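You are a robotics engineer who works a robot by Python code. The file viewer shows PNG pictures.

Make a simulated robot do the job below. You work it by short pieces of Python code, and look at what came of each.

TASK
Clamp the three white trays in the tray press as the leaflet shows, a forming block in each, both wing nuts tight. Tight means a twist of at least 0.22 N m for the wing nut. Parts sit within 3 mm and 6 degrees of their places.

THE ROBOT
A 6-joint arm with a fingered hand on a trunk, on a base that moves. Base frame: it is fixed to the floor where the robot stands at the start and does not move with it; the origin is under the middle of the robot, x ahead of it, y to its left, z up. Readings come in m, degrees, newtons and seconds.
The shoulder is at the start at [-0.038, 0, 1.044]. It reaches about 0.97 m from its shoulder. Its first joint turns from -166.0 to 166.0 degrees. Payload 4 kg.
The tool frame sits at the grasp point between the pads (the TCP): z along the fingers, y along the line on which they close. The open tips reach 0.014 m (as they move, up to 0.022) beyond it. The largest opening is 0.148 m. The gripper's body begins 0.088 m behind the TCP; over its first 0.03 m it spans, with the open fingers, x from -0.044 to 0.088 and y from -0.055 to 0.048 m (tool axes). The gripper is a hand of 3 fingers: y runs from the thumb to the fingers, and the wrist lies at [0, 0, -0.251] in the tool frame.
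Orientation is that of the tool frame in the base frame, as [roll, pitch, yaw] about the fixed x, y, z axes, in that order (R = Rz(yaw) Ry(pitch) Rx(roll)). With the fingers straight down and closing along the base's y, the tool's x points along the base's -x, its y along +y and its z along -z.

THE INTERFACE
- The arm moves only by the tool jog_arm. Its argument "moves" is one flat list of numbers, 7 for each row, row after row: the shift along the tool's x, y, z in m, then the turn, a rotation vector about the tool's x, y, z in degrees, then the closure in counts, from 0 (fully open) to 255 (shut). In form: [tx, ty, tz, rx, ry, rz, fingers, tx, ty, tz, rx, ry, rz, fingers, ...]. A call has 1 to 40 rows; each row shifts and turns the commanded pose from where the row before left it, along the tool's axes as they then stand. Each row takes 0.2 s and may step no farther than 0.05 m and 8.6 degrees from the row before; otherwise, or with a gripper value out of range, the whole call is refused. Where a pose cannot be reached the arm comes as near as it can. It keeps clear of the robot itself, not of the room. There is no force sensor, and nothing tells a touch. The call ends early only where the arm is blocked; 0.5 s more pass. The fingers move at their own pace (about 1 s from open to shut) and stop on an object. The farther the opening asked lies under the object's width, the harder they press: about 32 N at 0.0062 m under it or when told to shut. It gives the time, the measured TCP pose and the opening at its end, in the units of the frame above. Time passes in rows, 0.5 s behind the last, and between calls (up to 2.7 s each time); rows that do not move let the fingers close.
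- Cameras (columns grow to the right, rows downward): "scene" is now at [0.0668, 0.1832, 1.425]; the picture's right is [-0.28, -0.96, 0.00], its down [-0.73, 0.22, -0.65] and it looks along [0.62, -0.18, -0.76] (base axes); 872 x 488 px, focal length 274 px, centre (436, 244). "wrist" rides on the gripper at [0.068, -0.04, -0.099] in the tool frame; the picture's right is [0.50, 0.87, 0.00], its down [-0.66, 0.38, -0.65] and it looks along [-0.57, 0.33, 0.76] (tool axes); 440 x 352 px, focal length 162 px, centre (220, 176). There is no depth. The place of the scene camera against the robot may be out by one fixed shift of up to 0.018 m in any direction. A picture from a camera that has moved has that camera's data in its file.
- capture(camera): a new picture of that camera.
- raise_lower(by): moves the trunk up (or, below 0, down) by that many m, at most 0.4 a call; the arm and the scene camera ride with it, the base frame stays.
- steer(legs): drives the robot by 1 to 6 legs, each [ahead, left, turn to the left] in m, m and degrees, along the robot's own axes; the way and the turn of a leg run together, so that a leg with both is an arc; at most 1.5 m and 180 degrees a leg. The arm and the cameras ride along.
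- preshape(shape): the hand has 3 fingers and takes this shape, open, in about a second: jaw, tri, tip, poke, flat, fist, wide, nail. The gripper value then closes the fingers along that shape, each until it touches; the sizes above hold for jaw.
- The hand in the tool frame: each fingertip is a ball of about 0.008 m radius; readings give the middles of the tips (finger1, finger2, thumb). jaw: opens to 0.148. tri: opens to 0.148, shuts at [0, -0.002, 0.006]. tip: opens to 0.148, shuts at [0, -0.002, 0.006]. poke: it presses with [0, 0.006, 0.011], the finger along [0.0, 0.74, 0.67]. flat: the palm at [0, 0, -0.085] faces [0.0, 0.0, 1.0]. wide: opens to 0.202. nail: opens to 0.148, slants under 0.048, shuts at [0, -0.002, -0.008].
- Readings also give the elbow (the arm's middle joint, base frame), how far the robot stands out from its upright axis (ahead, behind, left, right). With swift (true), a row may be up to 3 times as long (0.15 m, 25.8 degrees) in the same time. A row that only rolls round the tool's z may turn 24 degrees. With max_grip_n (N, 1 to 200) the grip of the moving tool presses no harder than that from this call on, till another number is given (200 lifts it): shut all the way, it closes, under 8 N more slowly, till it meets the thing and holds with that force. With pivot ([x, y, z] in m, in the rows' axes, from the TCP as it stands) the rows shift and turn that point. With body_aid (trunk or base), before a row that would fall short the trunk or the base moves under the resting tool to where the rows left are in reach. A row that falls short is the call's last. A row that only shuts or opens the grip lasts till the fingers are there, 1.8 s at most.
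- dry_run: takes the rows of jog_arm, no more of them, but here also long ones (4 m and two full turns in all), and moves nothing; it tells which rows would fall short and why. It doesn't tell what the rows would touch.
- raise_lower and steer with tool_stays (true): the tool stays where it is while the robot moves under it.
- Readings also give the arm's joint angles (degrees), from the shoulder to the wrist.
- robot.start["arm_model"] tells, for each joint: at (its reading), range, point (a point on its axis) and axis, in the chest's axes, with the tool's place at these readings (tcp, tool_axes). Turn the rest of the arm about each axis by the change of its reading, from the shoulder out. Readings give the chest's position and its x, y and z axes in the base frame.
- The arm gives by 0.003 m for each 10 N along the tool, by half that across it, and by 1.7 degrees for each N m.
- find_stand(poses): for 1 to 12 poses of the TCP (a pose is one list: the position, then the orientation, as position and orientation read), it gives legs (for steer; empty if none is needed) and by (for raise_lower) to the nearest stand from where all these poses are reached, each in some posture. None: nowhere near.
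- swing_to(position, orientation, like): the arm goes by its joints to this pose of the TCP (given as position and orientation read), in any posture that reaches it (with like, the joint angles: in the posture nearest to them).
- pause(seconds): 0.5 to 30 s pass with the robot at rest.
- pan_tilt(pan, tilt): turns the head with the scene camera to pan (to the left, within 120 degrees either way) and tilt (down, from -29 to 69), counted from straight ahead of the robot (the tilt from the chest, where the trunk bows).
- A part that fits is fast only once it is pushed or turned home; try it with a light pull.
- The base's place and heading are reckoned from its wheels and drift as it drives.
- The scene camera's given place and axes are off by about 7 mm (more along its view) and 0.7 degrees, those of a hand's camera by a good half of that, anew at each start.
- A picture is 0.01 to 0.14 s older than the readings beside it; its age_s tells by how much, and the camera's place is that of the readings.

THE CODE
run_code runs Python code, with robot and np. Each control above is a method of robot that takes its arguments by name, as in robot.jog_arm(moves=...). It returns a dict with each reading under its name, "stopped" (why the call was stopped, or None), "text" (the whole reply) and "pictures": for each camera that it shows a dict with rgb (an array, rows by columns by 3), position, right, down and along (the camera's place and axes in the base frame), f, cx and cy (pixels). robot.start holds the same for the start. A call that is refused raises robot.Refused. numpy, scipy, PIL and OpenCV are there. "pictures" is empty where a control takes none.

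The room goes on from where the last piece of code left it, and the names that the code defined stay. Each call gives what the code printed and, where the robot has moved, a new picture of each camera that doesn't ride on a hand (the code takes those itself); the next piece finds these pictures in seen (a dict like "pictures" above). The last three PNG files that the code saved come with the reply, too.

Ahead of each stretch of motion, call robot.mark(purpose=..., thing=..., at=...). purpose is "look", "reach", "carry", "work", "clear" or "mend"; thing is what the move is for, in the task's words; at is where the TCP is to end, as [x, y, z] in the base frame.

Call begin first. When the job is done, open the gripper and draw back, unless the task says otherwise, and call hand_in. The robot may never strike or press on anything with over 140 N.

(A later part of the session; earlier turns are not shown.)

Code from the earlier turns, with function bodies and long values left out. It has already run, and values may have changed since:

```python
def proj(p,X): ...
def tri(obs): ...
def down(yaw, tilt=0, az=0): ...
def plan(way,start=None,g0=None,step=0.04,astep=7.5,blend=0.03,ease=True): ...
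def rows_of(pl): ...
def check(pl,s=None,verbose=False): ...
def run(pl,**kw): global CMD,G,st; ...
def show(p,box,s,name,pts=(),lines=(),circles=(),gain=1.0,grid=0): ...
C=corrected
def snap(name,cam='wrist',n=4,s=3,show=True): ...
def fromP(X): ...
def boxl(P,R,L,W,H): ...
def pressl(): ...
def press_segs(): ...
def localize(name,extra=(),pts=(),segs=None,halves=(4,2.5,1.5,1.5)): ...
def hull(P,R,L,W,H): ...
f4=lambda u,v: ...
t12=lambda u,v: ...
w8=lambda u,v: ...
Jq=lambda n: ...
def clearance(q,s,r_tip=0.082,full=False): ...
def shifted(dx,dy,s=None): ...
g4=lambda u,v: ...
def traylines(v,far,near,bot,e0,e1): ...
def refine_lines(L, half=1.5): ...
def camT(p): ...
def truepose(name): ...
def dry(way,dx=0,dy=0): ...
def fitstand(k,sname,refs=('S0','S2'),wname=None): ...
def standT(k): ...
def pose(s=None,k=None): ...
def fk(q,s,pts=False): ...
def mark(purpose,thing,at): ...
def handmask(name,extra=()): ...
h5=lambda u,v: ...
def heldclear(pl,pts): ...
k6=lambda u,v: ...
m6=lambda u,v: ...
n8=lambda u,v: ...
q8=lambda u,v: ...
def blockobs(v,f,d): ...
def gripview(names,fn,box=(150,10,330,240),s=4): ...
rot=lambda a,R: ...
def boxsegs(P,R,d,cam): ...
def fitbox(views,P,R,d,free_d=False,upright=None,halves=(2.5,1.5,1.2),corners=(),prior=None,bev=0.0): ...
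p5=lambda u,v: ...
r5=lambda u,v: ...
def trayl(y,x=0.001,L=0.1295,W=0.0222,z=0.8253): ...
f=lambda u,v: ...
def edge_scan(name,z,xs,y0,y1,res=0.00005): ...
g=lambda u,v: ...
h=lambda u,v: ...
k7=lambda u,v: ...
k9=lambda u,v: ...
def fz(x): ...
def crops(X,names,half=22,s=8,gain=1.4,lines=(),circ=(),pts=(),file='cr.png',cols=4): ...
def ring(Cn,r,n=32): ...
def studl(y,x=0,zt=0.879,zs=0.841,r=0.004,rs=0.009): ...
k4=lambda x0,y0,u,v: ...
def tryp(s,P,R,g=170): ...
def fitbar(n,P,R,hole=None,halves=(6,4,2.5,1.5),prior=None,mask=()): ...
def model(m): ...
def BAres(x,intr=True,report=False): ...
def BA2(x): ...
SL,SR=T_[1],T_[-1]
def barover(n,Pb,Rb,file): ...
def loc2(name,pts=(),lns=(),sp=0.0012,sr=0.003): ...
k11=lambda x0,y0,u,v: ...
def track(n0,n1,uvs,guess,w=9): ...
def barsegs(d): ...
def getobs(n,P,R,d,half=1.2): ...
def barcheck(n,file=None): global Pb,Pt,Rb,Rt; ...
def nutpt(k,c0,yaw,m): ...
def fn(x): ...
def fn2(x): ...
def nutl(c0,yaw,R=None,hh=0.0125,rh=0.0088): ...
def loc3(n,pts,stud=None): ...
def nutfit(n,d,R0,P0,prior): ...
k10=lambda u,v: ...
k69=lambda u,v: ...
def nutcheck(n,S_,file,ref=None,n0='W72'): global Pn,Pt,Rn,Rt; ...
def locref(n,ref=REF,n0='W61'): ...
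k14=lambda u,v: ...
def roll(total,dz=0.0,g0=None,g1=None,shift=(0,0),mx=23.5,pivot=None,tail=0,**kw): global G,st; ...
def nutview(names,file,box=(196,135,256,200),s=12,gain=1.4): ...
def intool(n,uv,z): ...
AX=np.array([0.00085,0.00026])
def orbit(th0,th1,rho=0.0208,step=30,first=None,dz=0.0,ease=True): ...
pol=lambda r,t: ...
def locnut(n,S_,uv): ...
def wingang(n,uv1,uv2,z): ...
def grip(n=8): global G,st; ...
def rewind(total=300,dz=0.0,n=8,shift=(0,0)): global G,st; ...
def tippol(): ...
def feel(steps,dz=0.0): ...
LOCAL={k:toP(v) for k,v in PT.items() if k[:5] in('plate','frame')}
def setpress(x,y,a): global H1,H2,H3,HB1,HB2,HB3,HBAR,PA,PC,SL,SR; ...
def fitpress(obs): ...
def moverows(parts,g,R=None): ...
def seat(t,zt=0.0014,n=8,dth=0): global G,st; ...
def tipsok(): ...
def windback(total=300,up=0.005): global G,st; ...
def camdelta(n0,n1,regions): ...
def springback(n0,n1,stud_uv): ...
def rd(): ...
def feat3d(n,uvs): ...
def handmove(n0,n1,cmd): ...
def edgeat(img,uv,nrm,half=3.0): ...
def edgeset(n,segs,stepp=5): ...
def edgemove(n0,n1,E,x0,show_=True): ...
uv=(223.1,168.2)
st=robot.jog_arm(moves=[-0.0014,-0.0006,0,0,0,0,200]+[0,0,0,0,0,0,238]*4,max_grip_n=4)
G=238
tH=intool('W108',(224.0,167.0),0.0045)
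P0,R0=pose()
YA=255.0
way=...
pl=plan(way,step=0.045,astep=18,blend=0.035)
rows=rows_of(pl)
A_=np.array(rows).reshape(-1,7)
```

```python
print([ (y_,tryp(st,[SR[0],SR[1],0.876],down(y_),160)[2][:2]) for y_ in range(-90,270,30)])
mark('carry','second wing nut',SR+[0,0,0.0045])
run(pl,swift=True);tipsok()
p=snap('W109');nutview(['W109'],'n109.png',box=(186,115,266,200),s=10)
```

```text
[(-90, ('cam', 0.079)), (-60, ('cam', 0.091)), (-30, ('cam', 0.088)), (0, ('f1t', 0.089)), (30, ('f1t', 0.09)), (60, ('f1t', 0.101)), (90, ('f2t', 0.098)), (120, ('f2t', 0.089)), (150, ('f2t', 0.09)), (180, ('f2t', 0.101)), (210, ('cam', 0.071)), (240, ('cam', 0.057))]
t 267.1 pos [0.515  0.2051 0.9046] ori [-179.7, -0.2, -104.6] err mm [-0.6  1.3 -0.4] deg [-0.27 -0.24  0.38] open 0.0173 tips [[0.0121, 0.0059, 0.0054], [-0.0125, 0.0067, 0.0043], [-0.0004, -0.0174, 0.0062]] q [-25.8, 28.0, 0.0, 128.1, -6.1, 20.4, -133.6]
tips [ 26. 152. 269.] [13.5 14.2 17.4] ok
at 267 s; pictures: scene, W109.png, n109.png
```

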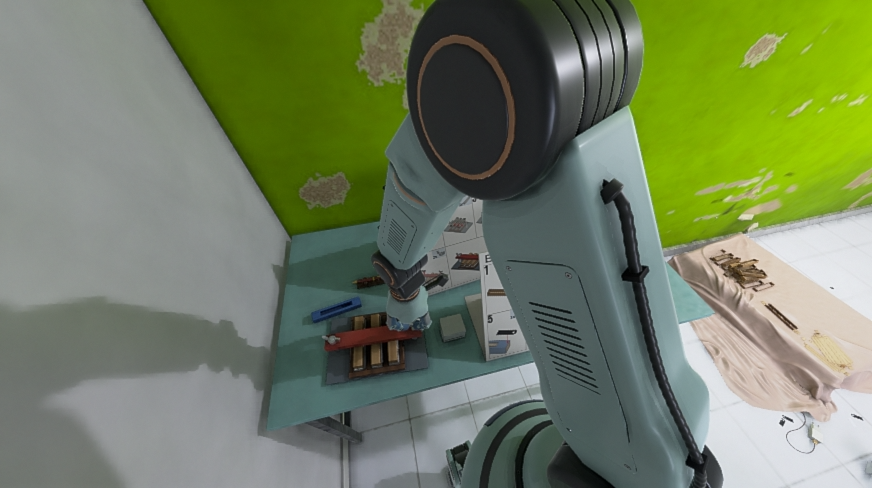

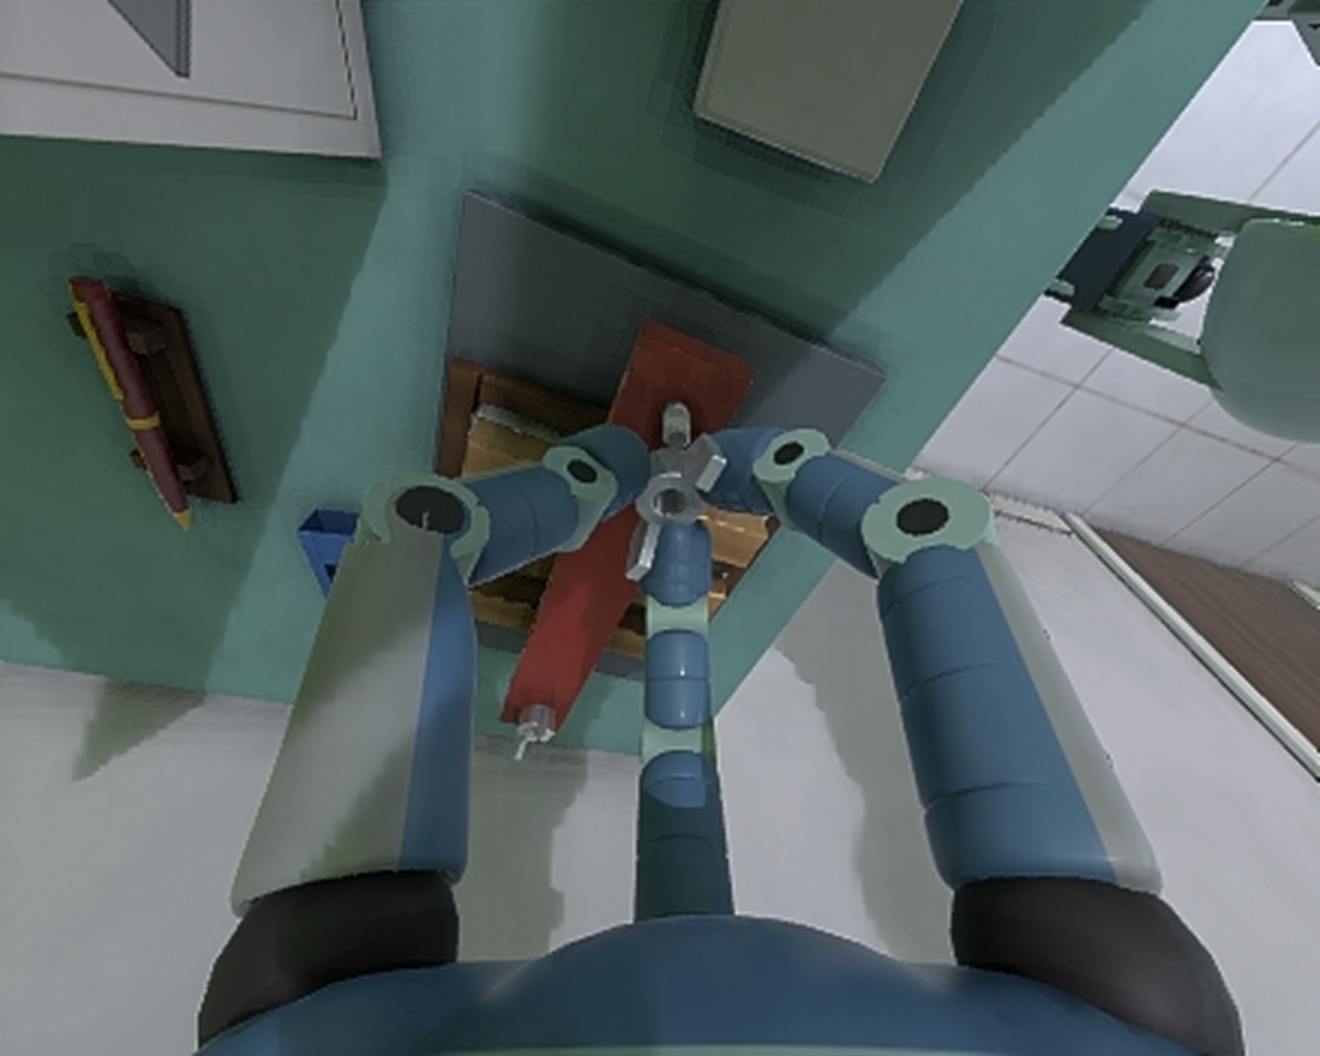

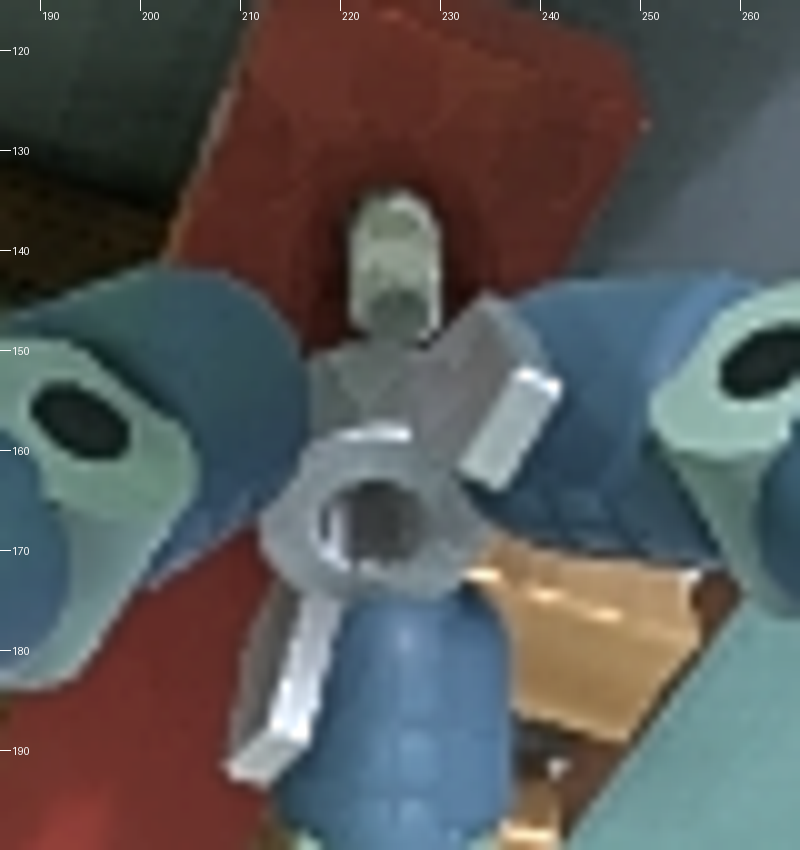

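```python
print(LOCAL.keys())
t=locnut('W109',SR,(225.6,147.2))
print('top',proj(C('W109'),SR),'foot',proj(C('W109'),np.r_[SR[:2],0.8582]))
for k in LOCAL:
    if k.startswith('plate') or k.startswith('frame'):print(k,proj(C('W109'),fromP(LOCAL[k]))*3)
tH=intool('W109',(223.3,167.2),0.0045);print('hub',tH*1000)
show(C('W109'),(140,55,305,205),7,'o109.png',lines=[ring(SR,0.004),ring(np.r_[SR[:2],0.8582],0.004)]+[list(s_) for s_ in press_segs()],gain=1.5);print()
```

```text
dict_keys(['plateFR', 'plateBL', 'plateBR', 'frameBL', 'frameBR', 'plateFL', 'frameFL', 'frameFR', 'SL', 'SR'])
W109 corr mm [-0.3  1.4 -0.5] deg [ 0.19  0.04 -0.07] n [ 7 46 24  0  0 11  5] med 0.12 sd [0.52 0.49 0.51]
stud in tool [ 2.999  -0.6904 31.6565] off axis [ 2.149  -0.9504]
top [225.6845 146.7077] foot [225.324  138.0313]
plateFR [887.294  377.5155]
plateBL [412.4144 629.4395]
plateBR [464.4749 189.4857]
frameBL [421.311  584.4797]
frameBR [449.1021 362.7508]
plateFL [659.7187 685.5889]
frameFL [687.2033 650.7451]
frameFR [806.0316 490.7358]
hub [ 0.4334 -1.9466  4.5   ]
at 267 s; pictures: o109.png
```

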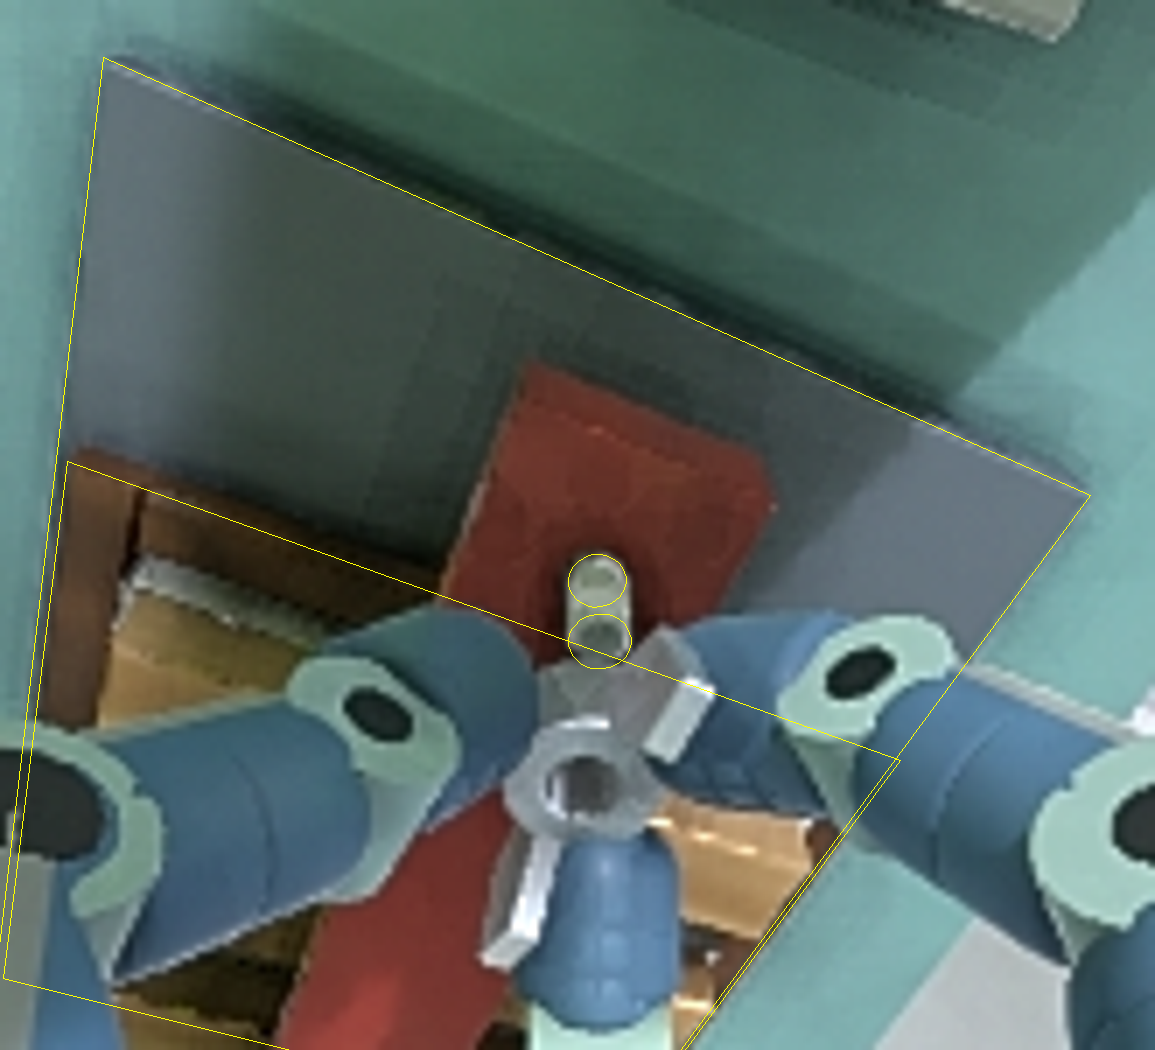

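```python
st=robot.jog_arm(moves=[0.0022,0.0009,0.008,0,0,0,238, 0.0006,0.0003,0.005,0,0,0,238]);print(st['clock'],pose()[0],st['orientation']);tipsok()
p=snap('W110',show=False);nutview(['W109','W110'],'n110.png',box=(196,125,256,195),s=13)
```

```text
267.8 [0.5132 0.2027 0.8924] [-179.7, -0.4, -104.9]
tips [ 26. 152. 269.] [13.5 14.2 17.4] ok
at 268 s; pictures: scene, n110.png
```

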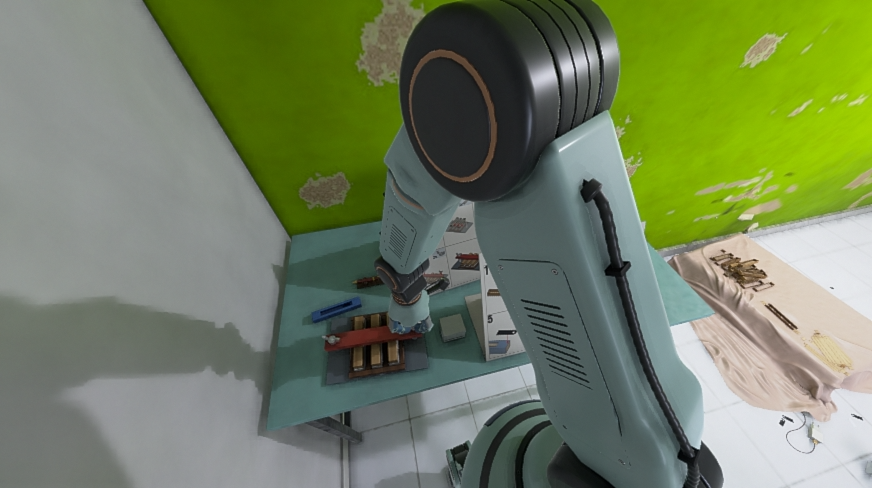

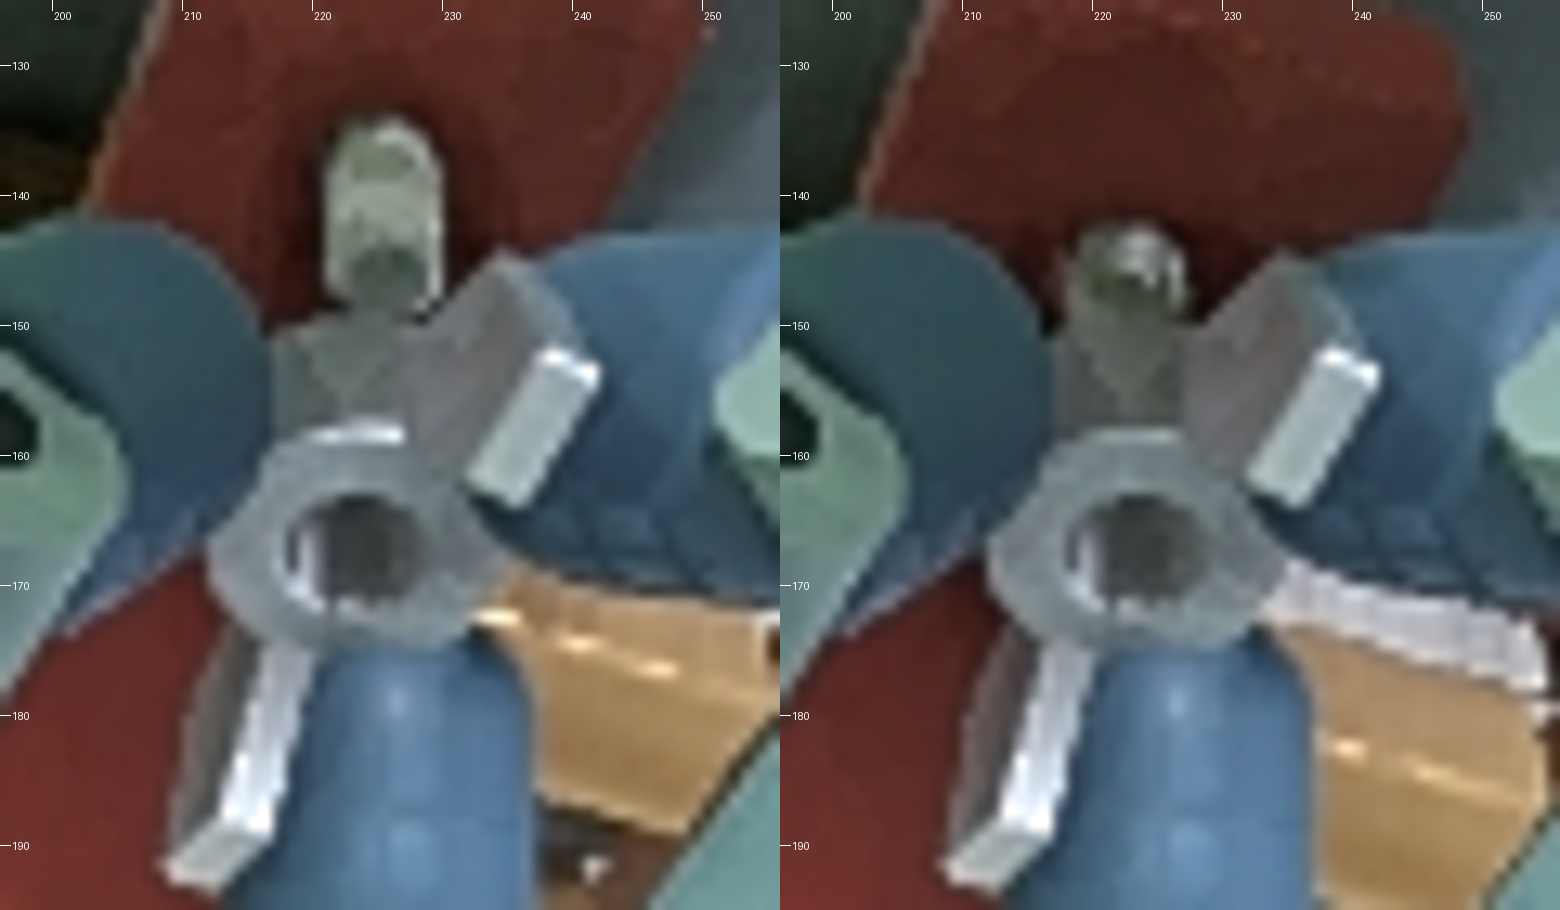

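```python
SF=np.r_[SR[:2],0.8582]
tf=locnut('W110',SF,(222.8,146.3))
Pt,Rt=truepose('W110');ts=Rt.T@(SR-Pt);print('stud top',ts*1000,'foot model',proj(C('W110'),SF),'hub',intool('W110',(223.3,167.2),0.0045)*1000,'tilt',np.degrees(Rt[2,:2]))
```

```text
W110 corr mm [-0.1  0.8 -0. ] deg [ 0.07  0.03 -0.1 ] n [ 5 49 24  1  0 11  4] med 0.17 sd [0.52 0.46 0.52]
stud in tool [ 0.872  -2.3134 34.9925] off axis [ 0.022  -2.5734]
stud top [ 0.7907 -2.4751 18.6076] foot model [222.6312 146.3919] hub [ 0.4334 -1.9466  4.5   ] tilt [ 0.2737 -0.2656]
at 268 s; pictures: none, as the robot has not moved
```

```python
st=robot.jog_arm(moves=[0.0004,-0.0004,0.0025,0,0,0,238, 0,0,0.004,0,0,0,238, 0,0,0.0045,0,0,0,238, 0,0,0.0033,0,0,0,238]);print(st['clock'],st['stopped'],pose()[0],st['orientation']);tipsok()
p=snap('W111',show=False);nutview(['W110','W111'],'n111.png',box=(196,125,256,195),s=13)
```

```text
268.9 None [0.5134 0.2012 0.8782] [-179.7, -0.2, -104.7]
tips [ 26. 152. 269.] [13.5 14.2 17.4] ok
at 269 s; pictures: scene, n111.png
```

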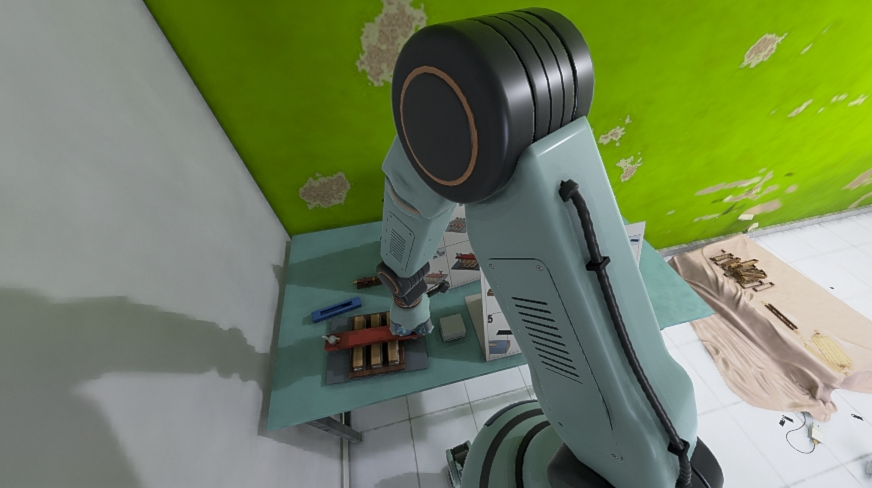

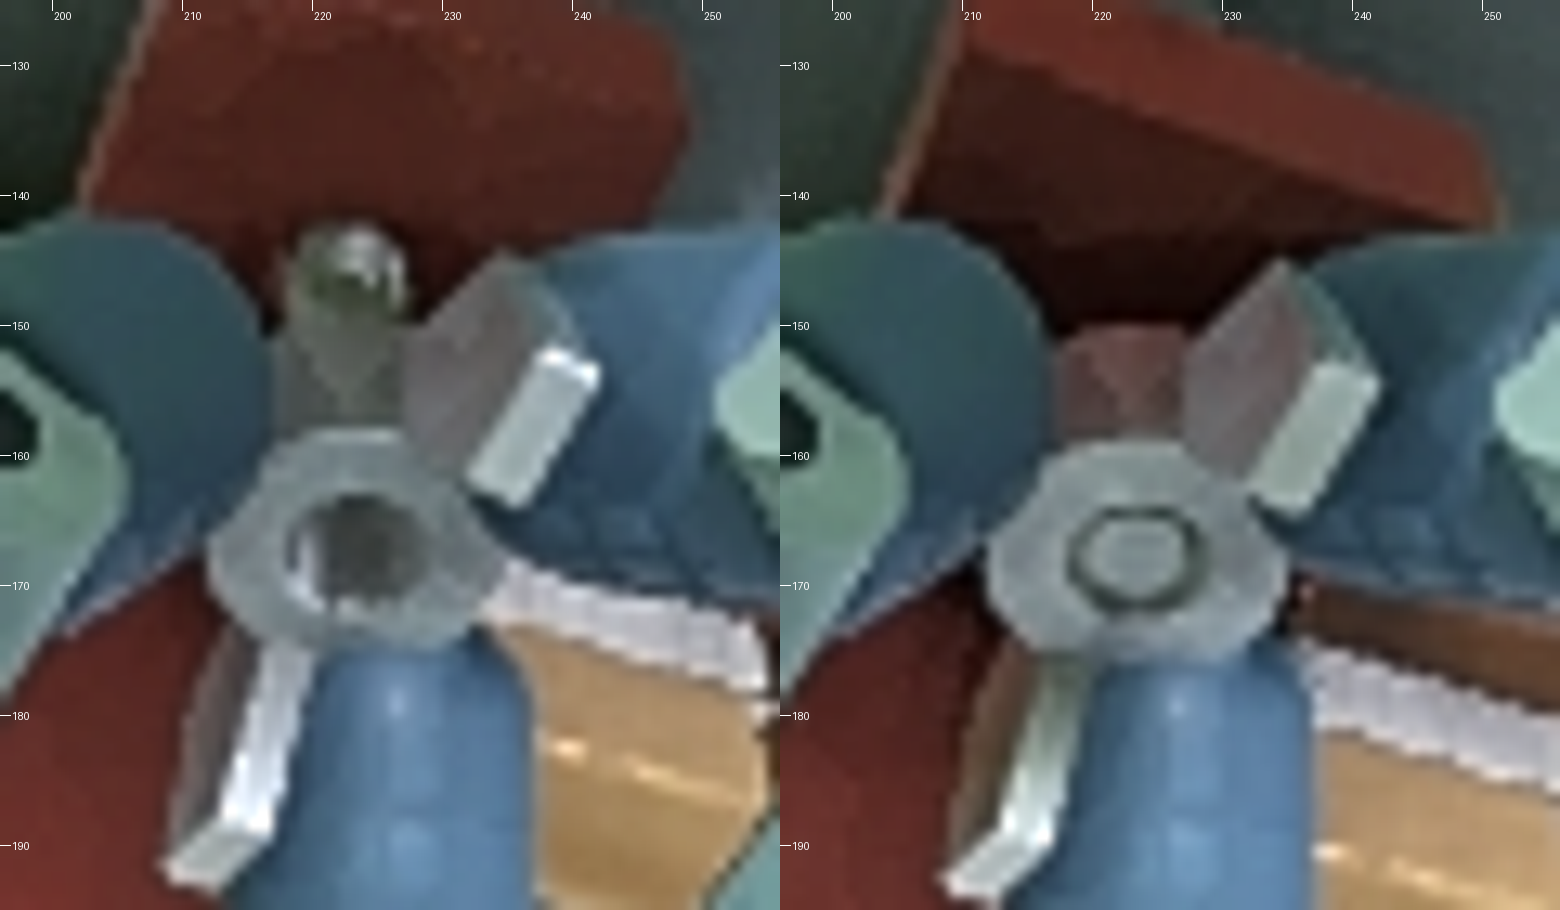

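```python
mark('work','second wing nut',SR+[0,0,0.0014])
tq=intool('W111',(223.4,168.0),0.0038);print(tq*1000)
pv=[float(tq[0]-AX[0]),float(tq[1]-AX[1]),0.0];print(pv)
a0,q0=tippol()
roll(298,0.0008,pivot=pv,swift=True)
a1,q1=tippol();print('lag',(a0-a1).round(0),'dr',(q1-q0).round(1));TURN2=298
p=snap('W112',show=False);nutview(['W111','W112'],'n112.png',box=(196,125,256,195),s=13)
```

```text
[ 0.2613 -1.7658  3.8   ]
[-0.0005886635613865341, -0.0020257890775001834, 0.0]
t 272.1 None [0.5141 0.1986 0.8778] [180.0, 0.0, -43.1] tips [[0.0108, 0.0069, 0.0051], [-0.0114, 0.0068, 0.0052], [0.0001, -0.0188, 0.0059]] J7 163.9
lag [-7.  3. -2.] dr [-0.6 -0.9  1.4]
at 272 s; pictures: scene, n112.png
```

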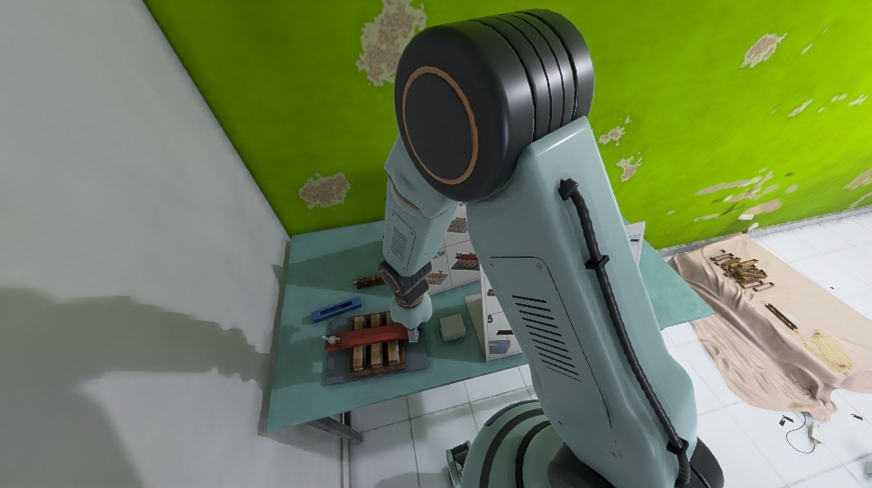

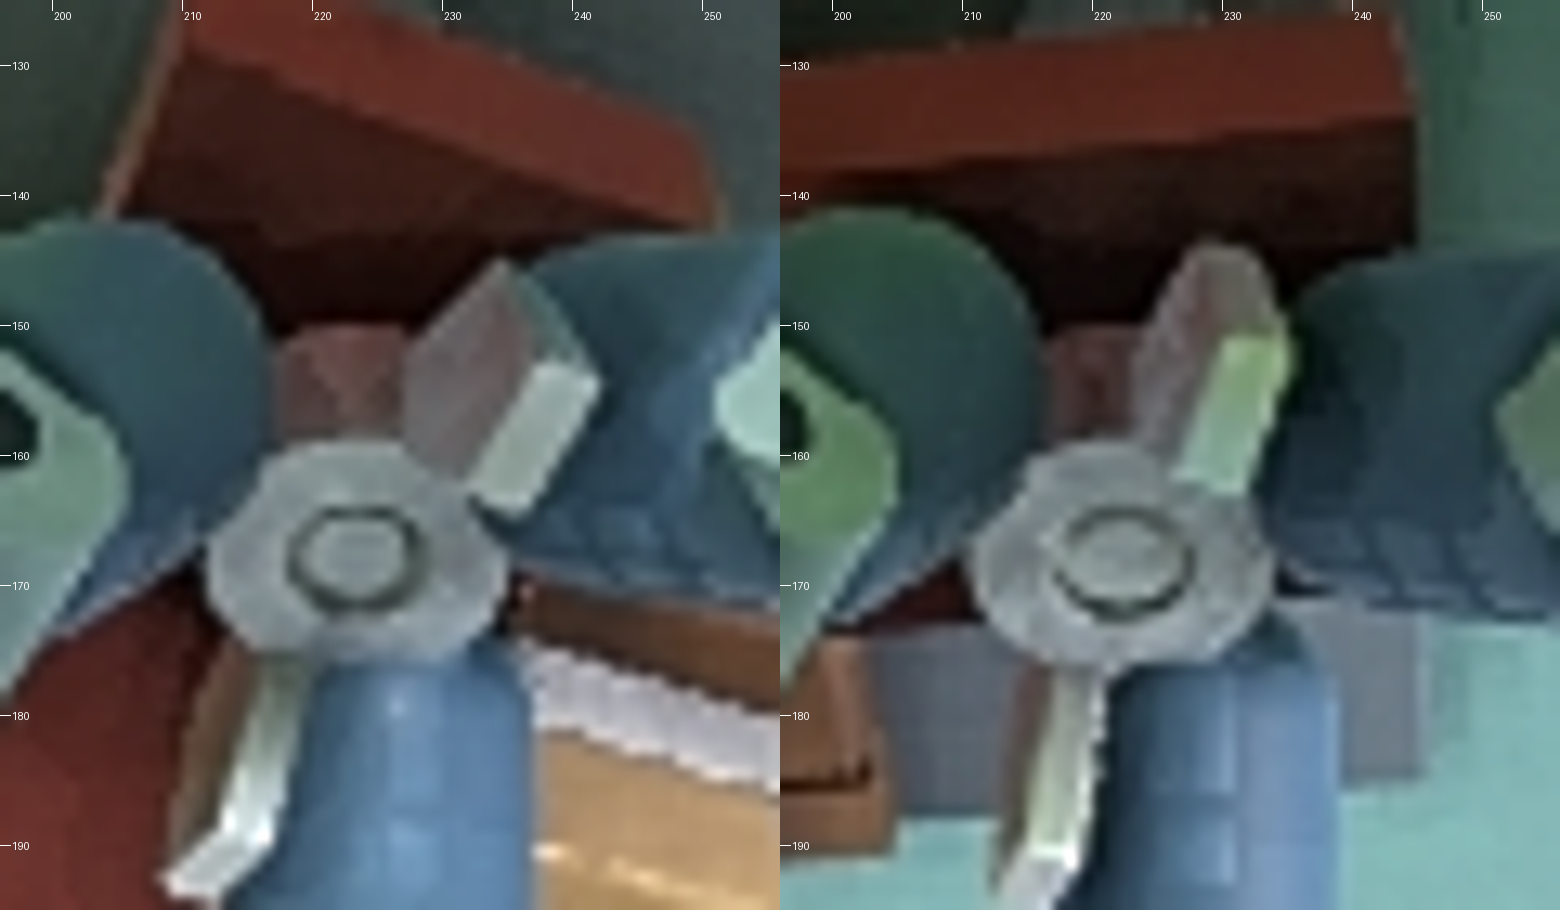

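```python
def windback2(total,shift=(0,0),up=0.005):
    global st,G
    rest=total-8;k=int(np.ceil(rest/23.5+0.5));w=np.ones(k);w[-1]=0.5;w/=w.sum()
    rows=[0,0,0,0,0,0,163, shift[0],shift[1],-up,0,0,-8,163]
    for x in w:rows+=[0,0,0,0,0,-rest*x,163]
    st=robot.jog_arm(moves=[float(v) for v in rows]);G=163
    print('t',st['clock'],st['stopped'],pose()[0],'J7',st['joint angles'][6])
tq=locnut('W112',SR,(222.3,168.2));print(wingang('W112',(232.3,151.0),(215.8,195.0),tq[2]-0.010))
windback2(312,(tq[:2]-AX)*0.75,0.004)
p=snap('W113',show=False);nutview(['W113'],'n113.png',box=(186,120,266,205),s=10)
```

```text
W112 corr mm [-0.3  0.2  0.3] deg [ 0.02 -0.02 -0.15] n [ 3 29 70 13  0 16 50  2] med 0.22 sd [0.41 0.32 0.38]
stud in tool [ 0.4527 -2.8698  2.6367] off axis [-0.3973 -3.1298]
(np.float64(165.57951918515053), np.float64(0.0423138425327547))
t 276.5 None [0.5153 0.2013 0.8798] J7 -148.3
at 276 s; pictures: scene, n113.png
```

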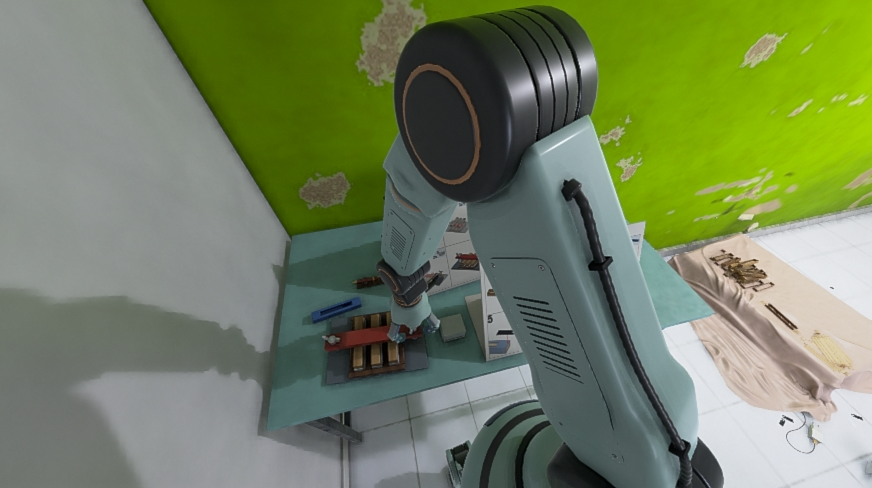

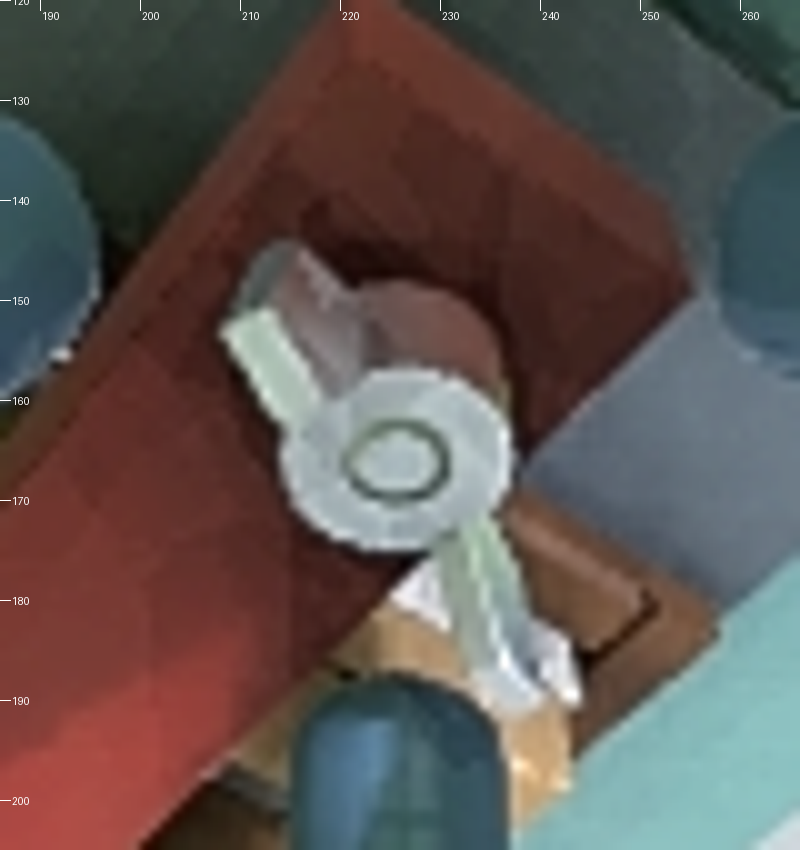

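```python
t=locnut('W113',SR,(225.5,165.9));wa=wingang('W113',(210.5,152.0),(237.5,190.5),t[2]-0.010);print(wa)
if abs(wa[0]-120)<9 and np.linalg.norm(t[:2]-AX)<0.003:
    ok=seat(t,0.003,n=6,dth=0)
    if ok:
        done,res=feel([312],0.001);TURN2+=done
        p=snap('W114',show=False);nutview(['W114'],'n114.png',box=(196,125,256,200),s=12)
```

```text
W113 corr mm [-0.2  1.1  0.5] deg [ 0.06  0.02 -0.06] n [ 0 36 31  4  0  8 10] med 0.14 sd [0.47 0.39 0.53]
stud in tool [ 1.1272 -0.3255  6.4288] off axis [ 0.2772 -0.5855]
(np.float64(121.06993802919905), np.float64(0.04172085565159985))
grip 278.3 [0.5179 0.2023 0.877 ] [[0.0127, 0.0079, 0.0053], [-0.014, 0.0069, 0.0054], [0.0005, -0.016, 0.005]] -148.3
tips [ 32. 154. 272.] [15.  15.6 16. ] ok
t 281.7 None [0.515  0.2027 0.8757] [-179.9, -0.3, -43.0] tips [[0.0142, 0.0068, 0.0045], [-0.0126, 0.0063, 0.0045], [0.0004, -0.0147, 0.005]] J7 164.9
   done 312 lag [6. 0. 0.] dr [ 0.8 -1.5 -1.3]
at 282 s; pictures: scene, n114.png
```

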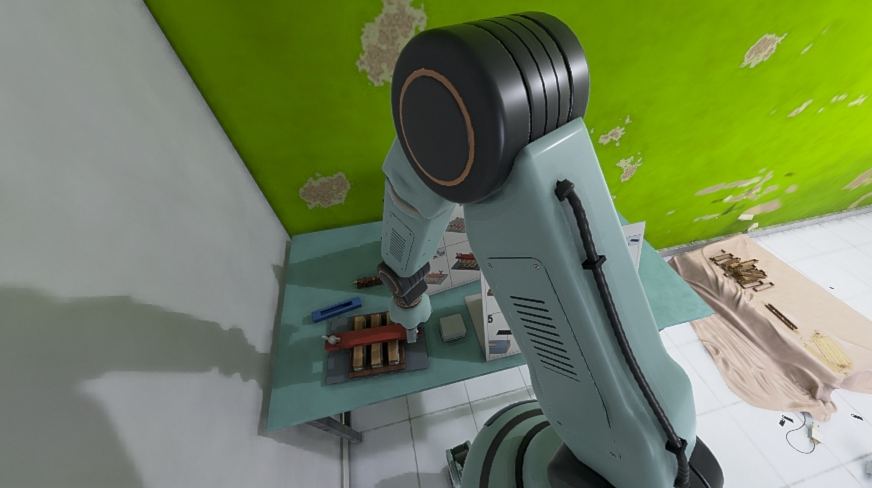

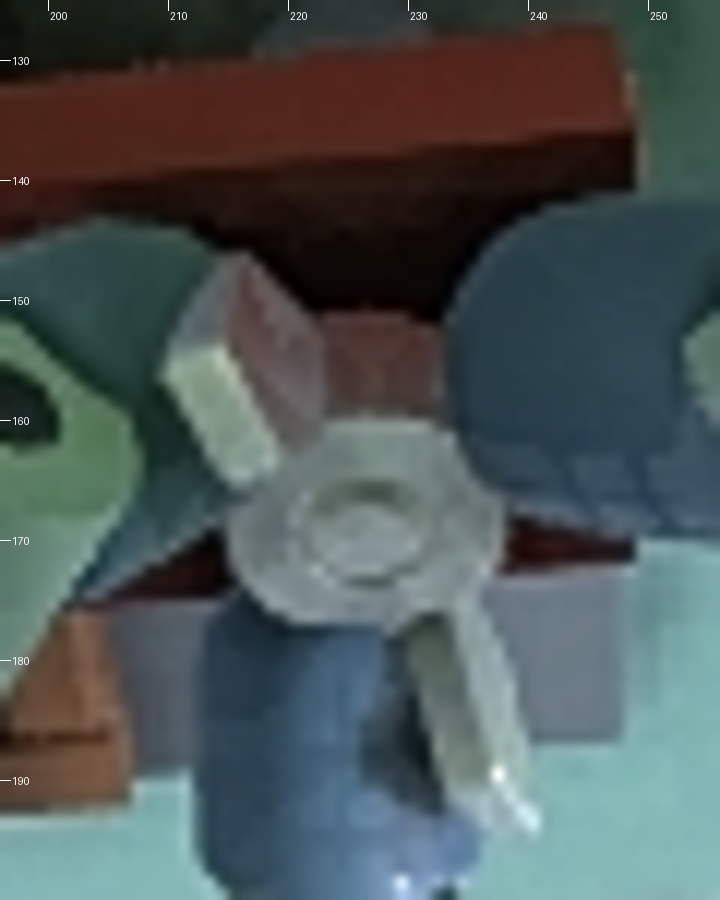

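```python
tq=locnut('W114',SR,(226.4,169.8));print(wingang('W114',(212.0,154.7),(238.7,193.5),tq[2]-0.009))
windback2(300,(0,0),0.005)
p=snap('W115',show=False);nutview(['W115'],'n115.png',box=(186,120,266,205),s=10)
```

```text
W114 corr mm [-0.7 -0.4 -0.1] deg [-0.01 -0.01 -0.15] n [ 4 29 71 14  0 13 50  1] med 0.21 sd [0.41 0.33 0.38]
stud in tool [1.2947 0.2528 1.7055] off axis [ 0.4447 -0.0072]
(np.float64(121.6261354186914), np.float64(0.04135116364541152))
t 286.2 None [0.5168 0.2013 0.8802] J7 -136.0
at 286 s; pictures: scene, n115.png
```

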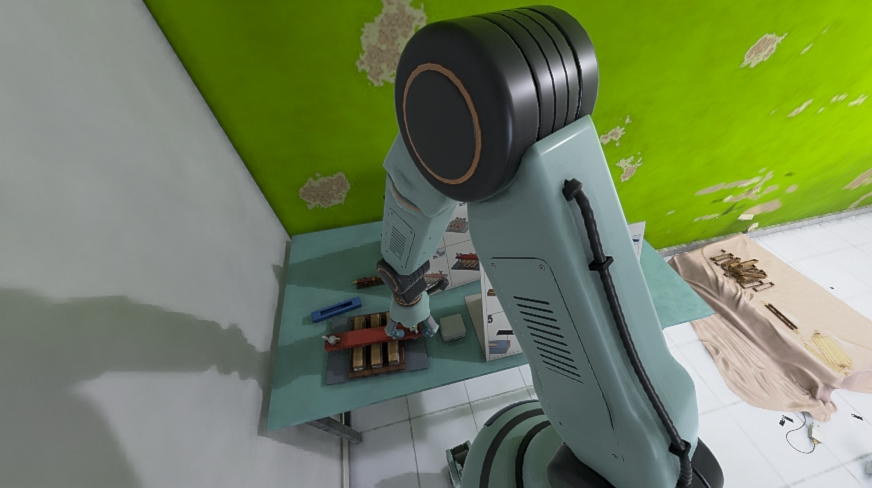

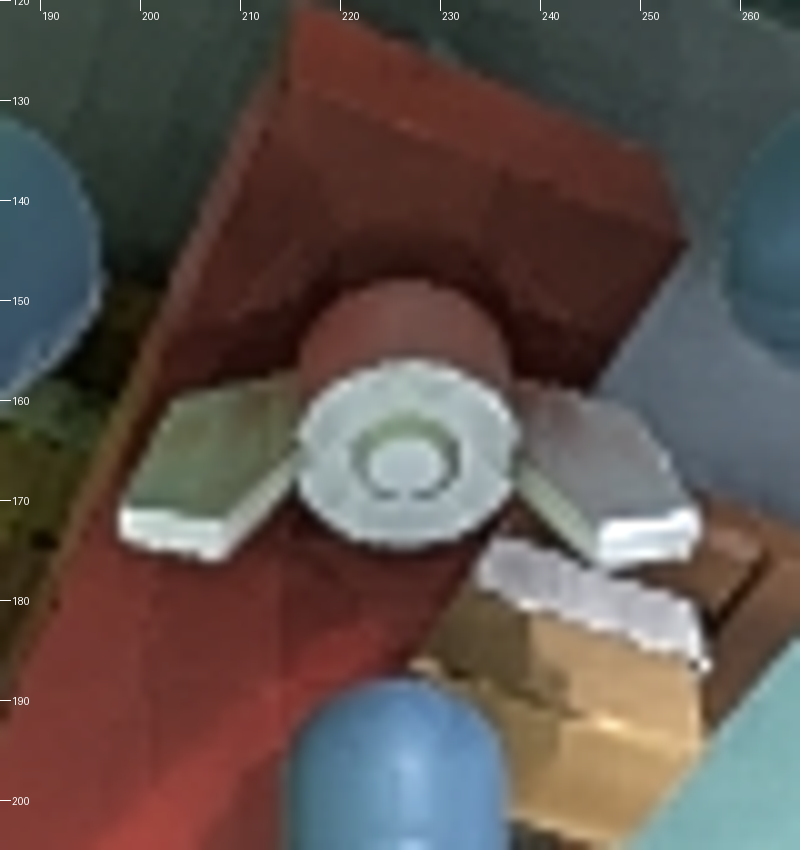

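```python
t=locnut('W115',SR,(226.7,166.7));wa=wingang('W115',(198.0,172.3),(255.7,172.5),t[2]-0.008);print(wa)
if abs(wa[0]-60)<9 and np.linalg.norm(t[:2]-AX)<0.003:
    ok=seat(t,0.0022,n=6,dth=0)
    if ok:
        done,res=feel([300],0.0006);TURN2+=done
        p=snap('W116',show=False)
        if not res:
            windback2(300,(0,0),0.005);p=snap('W117',show=False);nutview(['W116','W117'],'n117.png',box=(186,120,266,205),s=10)
        else: nutview(['W116'],'n116.png',box=(186,120,266,205),s=10)
```

```text
W115 corr mm [-0.1  0.1  0.5] deg [ 0.03  0.02 -0.04] n [ 2 40 21  1  4  4  2] med 0.1 sd [0.47 0.42 0.49]
stud in tool [0.8119 0.9708 6.5943] off axis [-0.0381  0.7108]
(np.float64(60.4635982553914), np.float64(0.04320917883947694))
grip 288.1 [0.5168 0.2018 0.8763] [[0.013, 0.0069, 0.0051], [-0.0138, 0.0081, 0.005], [-0.0004, -0.0151, 0.0046]] -135.4
tips [ 28. 150. 268.] [14.7 16.  15.1] ok
t 291.4 None [0.5161 0.2019 0.8766] [-179.9, -0.2, -43.1] tips [[0.0114, 0.0066, 0.0057], [-0.0135, 0.0069, 0.0062], [-0.0004, -0.0151, 0.0046]] J7 164.7
   done 300 lag [-2. -3.  0.] dr [-1.5 -0.8  0. ]
t 295.8 None [0.5168 0.2011 0.8812] J7 -136.4
at 296 s; pictures: scene, n117.png
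```

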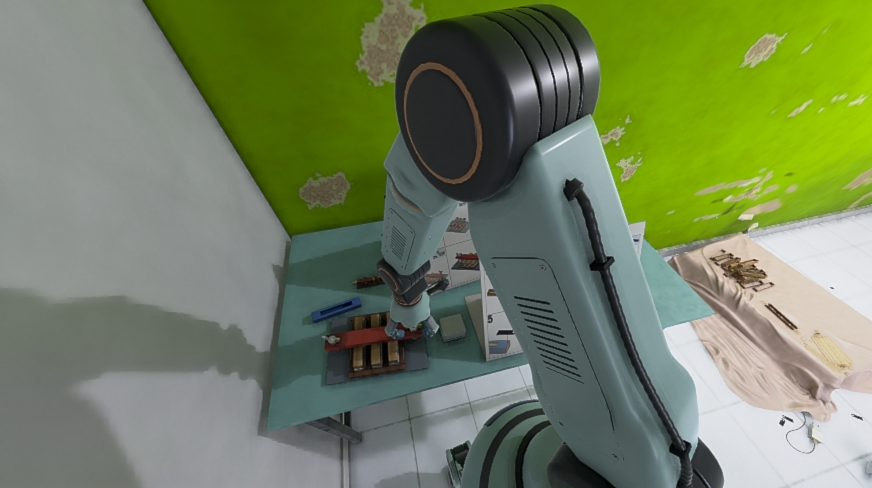

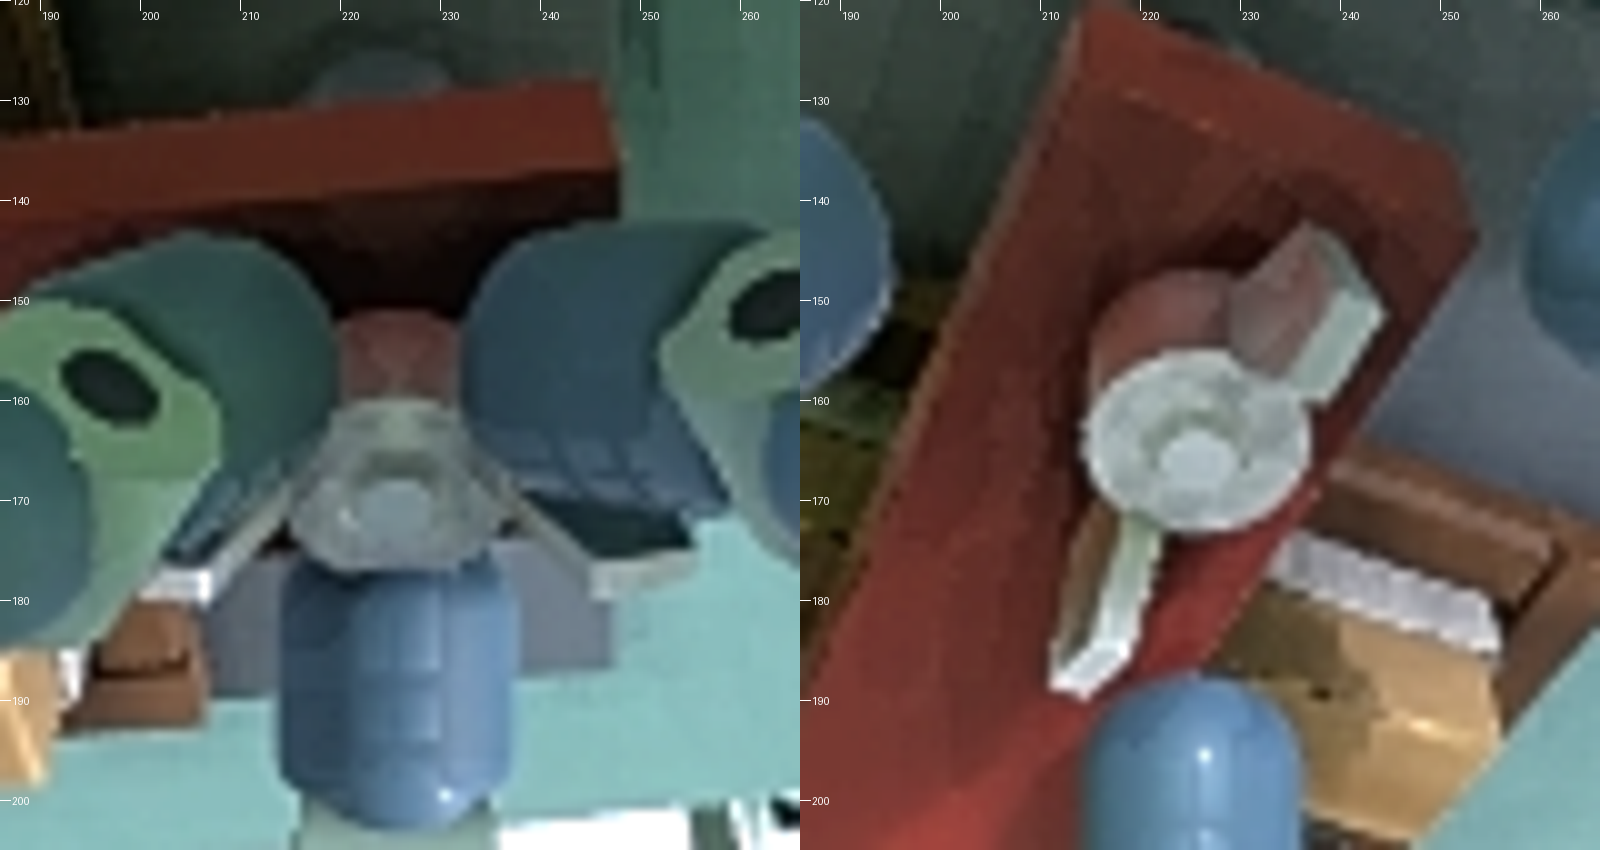

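```python
t=locnut('W117',SR,(225.7,166.5));wa=wingang('W117',(242.5,150.2),(212.8,188.8),t[2]-0.007);print(wa)
if abs((wa[0]+90)%180-90)<9 and np.linalg.norm(t[:2]-AX)<0.003:
    ok=seat(t,0.0016,n=6,dth=0)
    if ok:
        done,res=feel([240,60],0.0003);TURN2+=done
        p=snap('W118',show=False);nutview(['W117','W118'],'n118.png',box=(186,120,266,205),s=10)
```

```text
W117 corr mm [-0.1  0.8 -0.5] deg [ 0.04  0.04 -0.09] n [ 0 40 20  1  4  2] med 0.11 sd [0.47 0.44 0.5 ]
stud in tool [0.2005 0.4336 7.1978] off axis [-0.6495  0.1736]
(np.float64(0.0872230219194373), np.float64(0.04307788090622907))
grip 297.5 [0.5155 0.2015 0.8744] [[0.0115, 0.0075, 0.0051], [-0.0122, 0.0082, 0.0048], [-0.0004, -0.0146, 0.0057]] -135.8
tips [ 33. 146. 268.] [13.7 14.7 14.6] ok
t 300.3 None [0.5168 0.2021 0.874 ] [179.9, 0.0, 16.7] tips [[0.0115, 0.0075, 0.0051], [-0.013, 0.0079, 0.0049], [-0.0004, -0.0146, 0.0057]] J7 104.7
   done 240 lag [ 0. -3.  0.] dr [0.  0.5 0. ]
t 301.6 None [0.5158 0.2002 0.8747] [179.9, 0.0, -43.2] tips [[0.0127, 0.0073, 0.0046], [-0.0122, 0.0082, 0.0057], [-0.0003, -0.0152, 0.0053]] J7 164.3
   done 300 lag [ 3.  0. -0.] dr [0.9 0.  0.6]
at 302 s; pictures: scene, n118.png
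```

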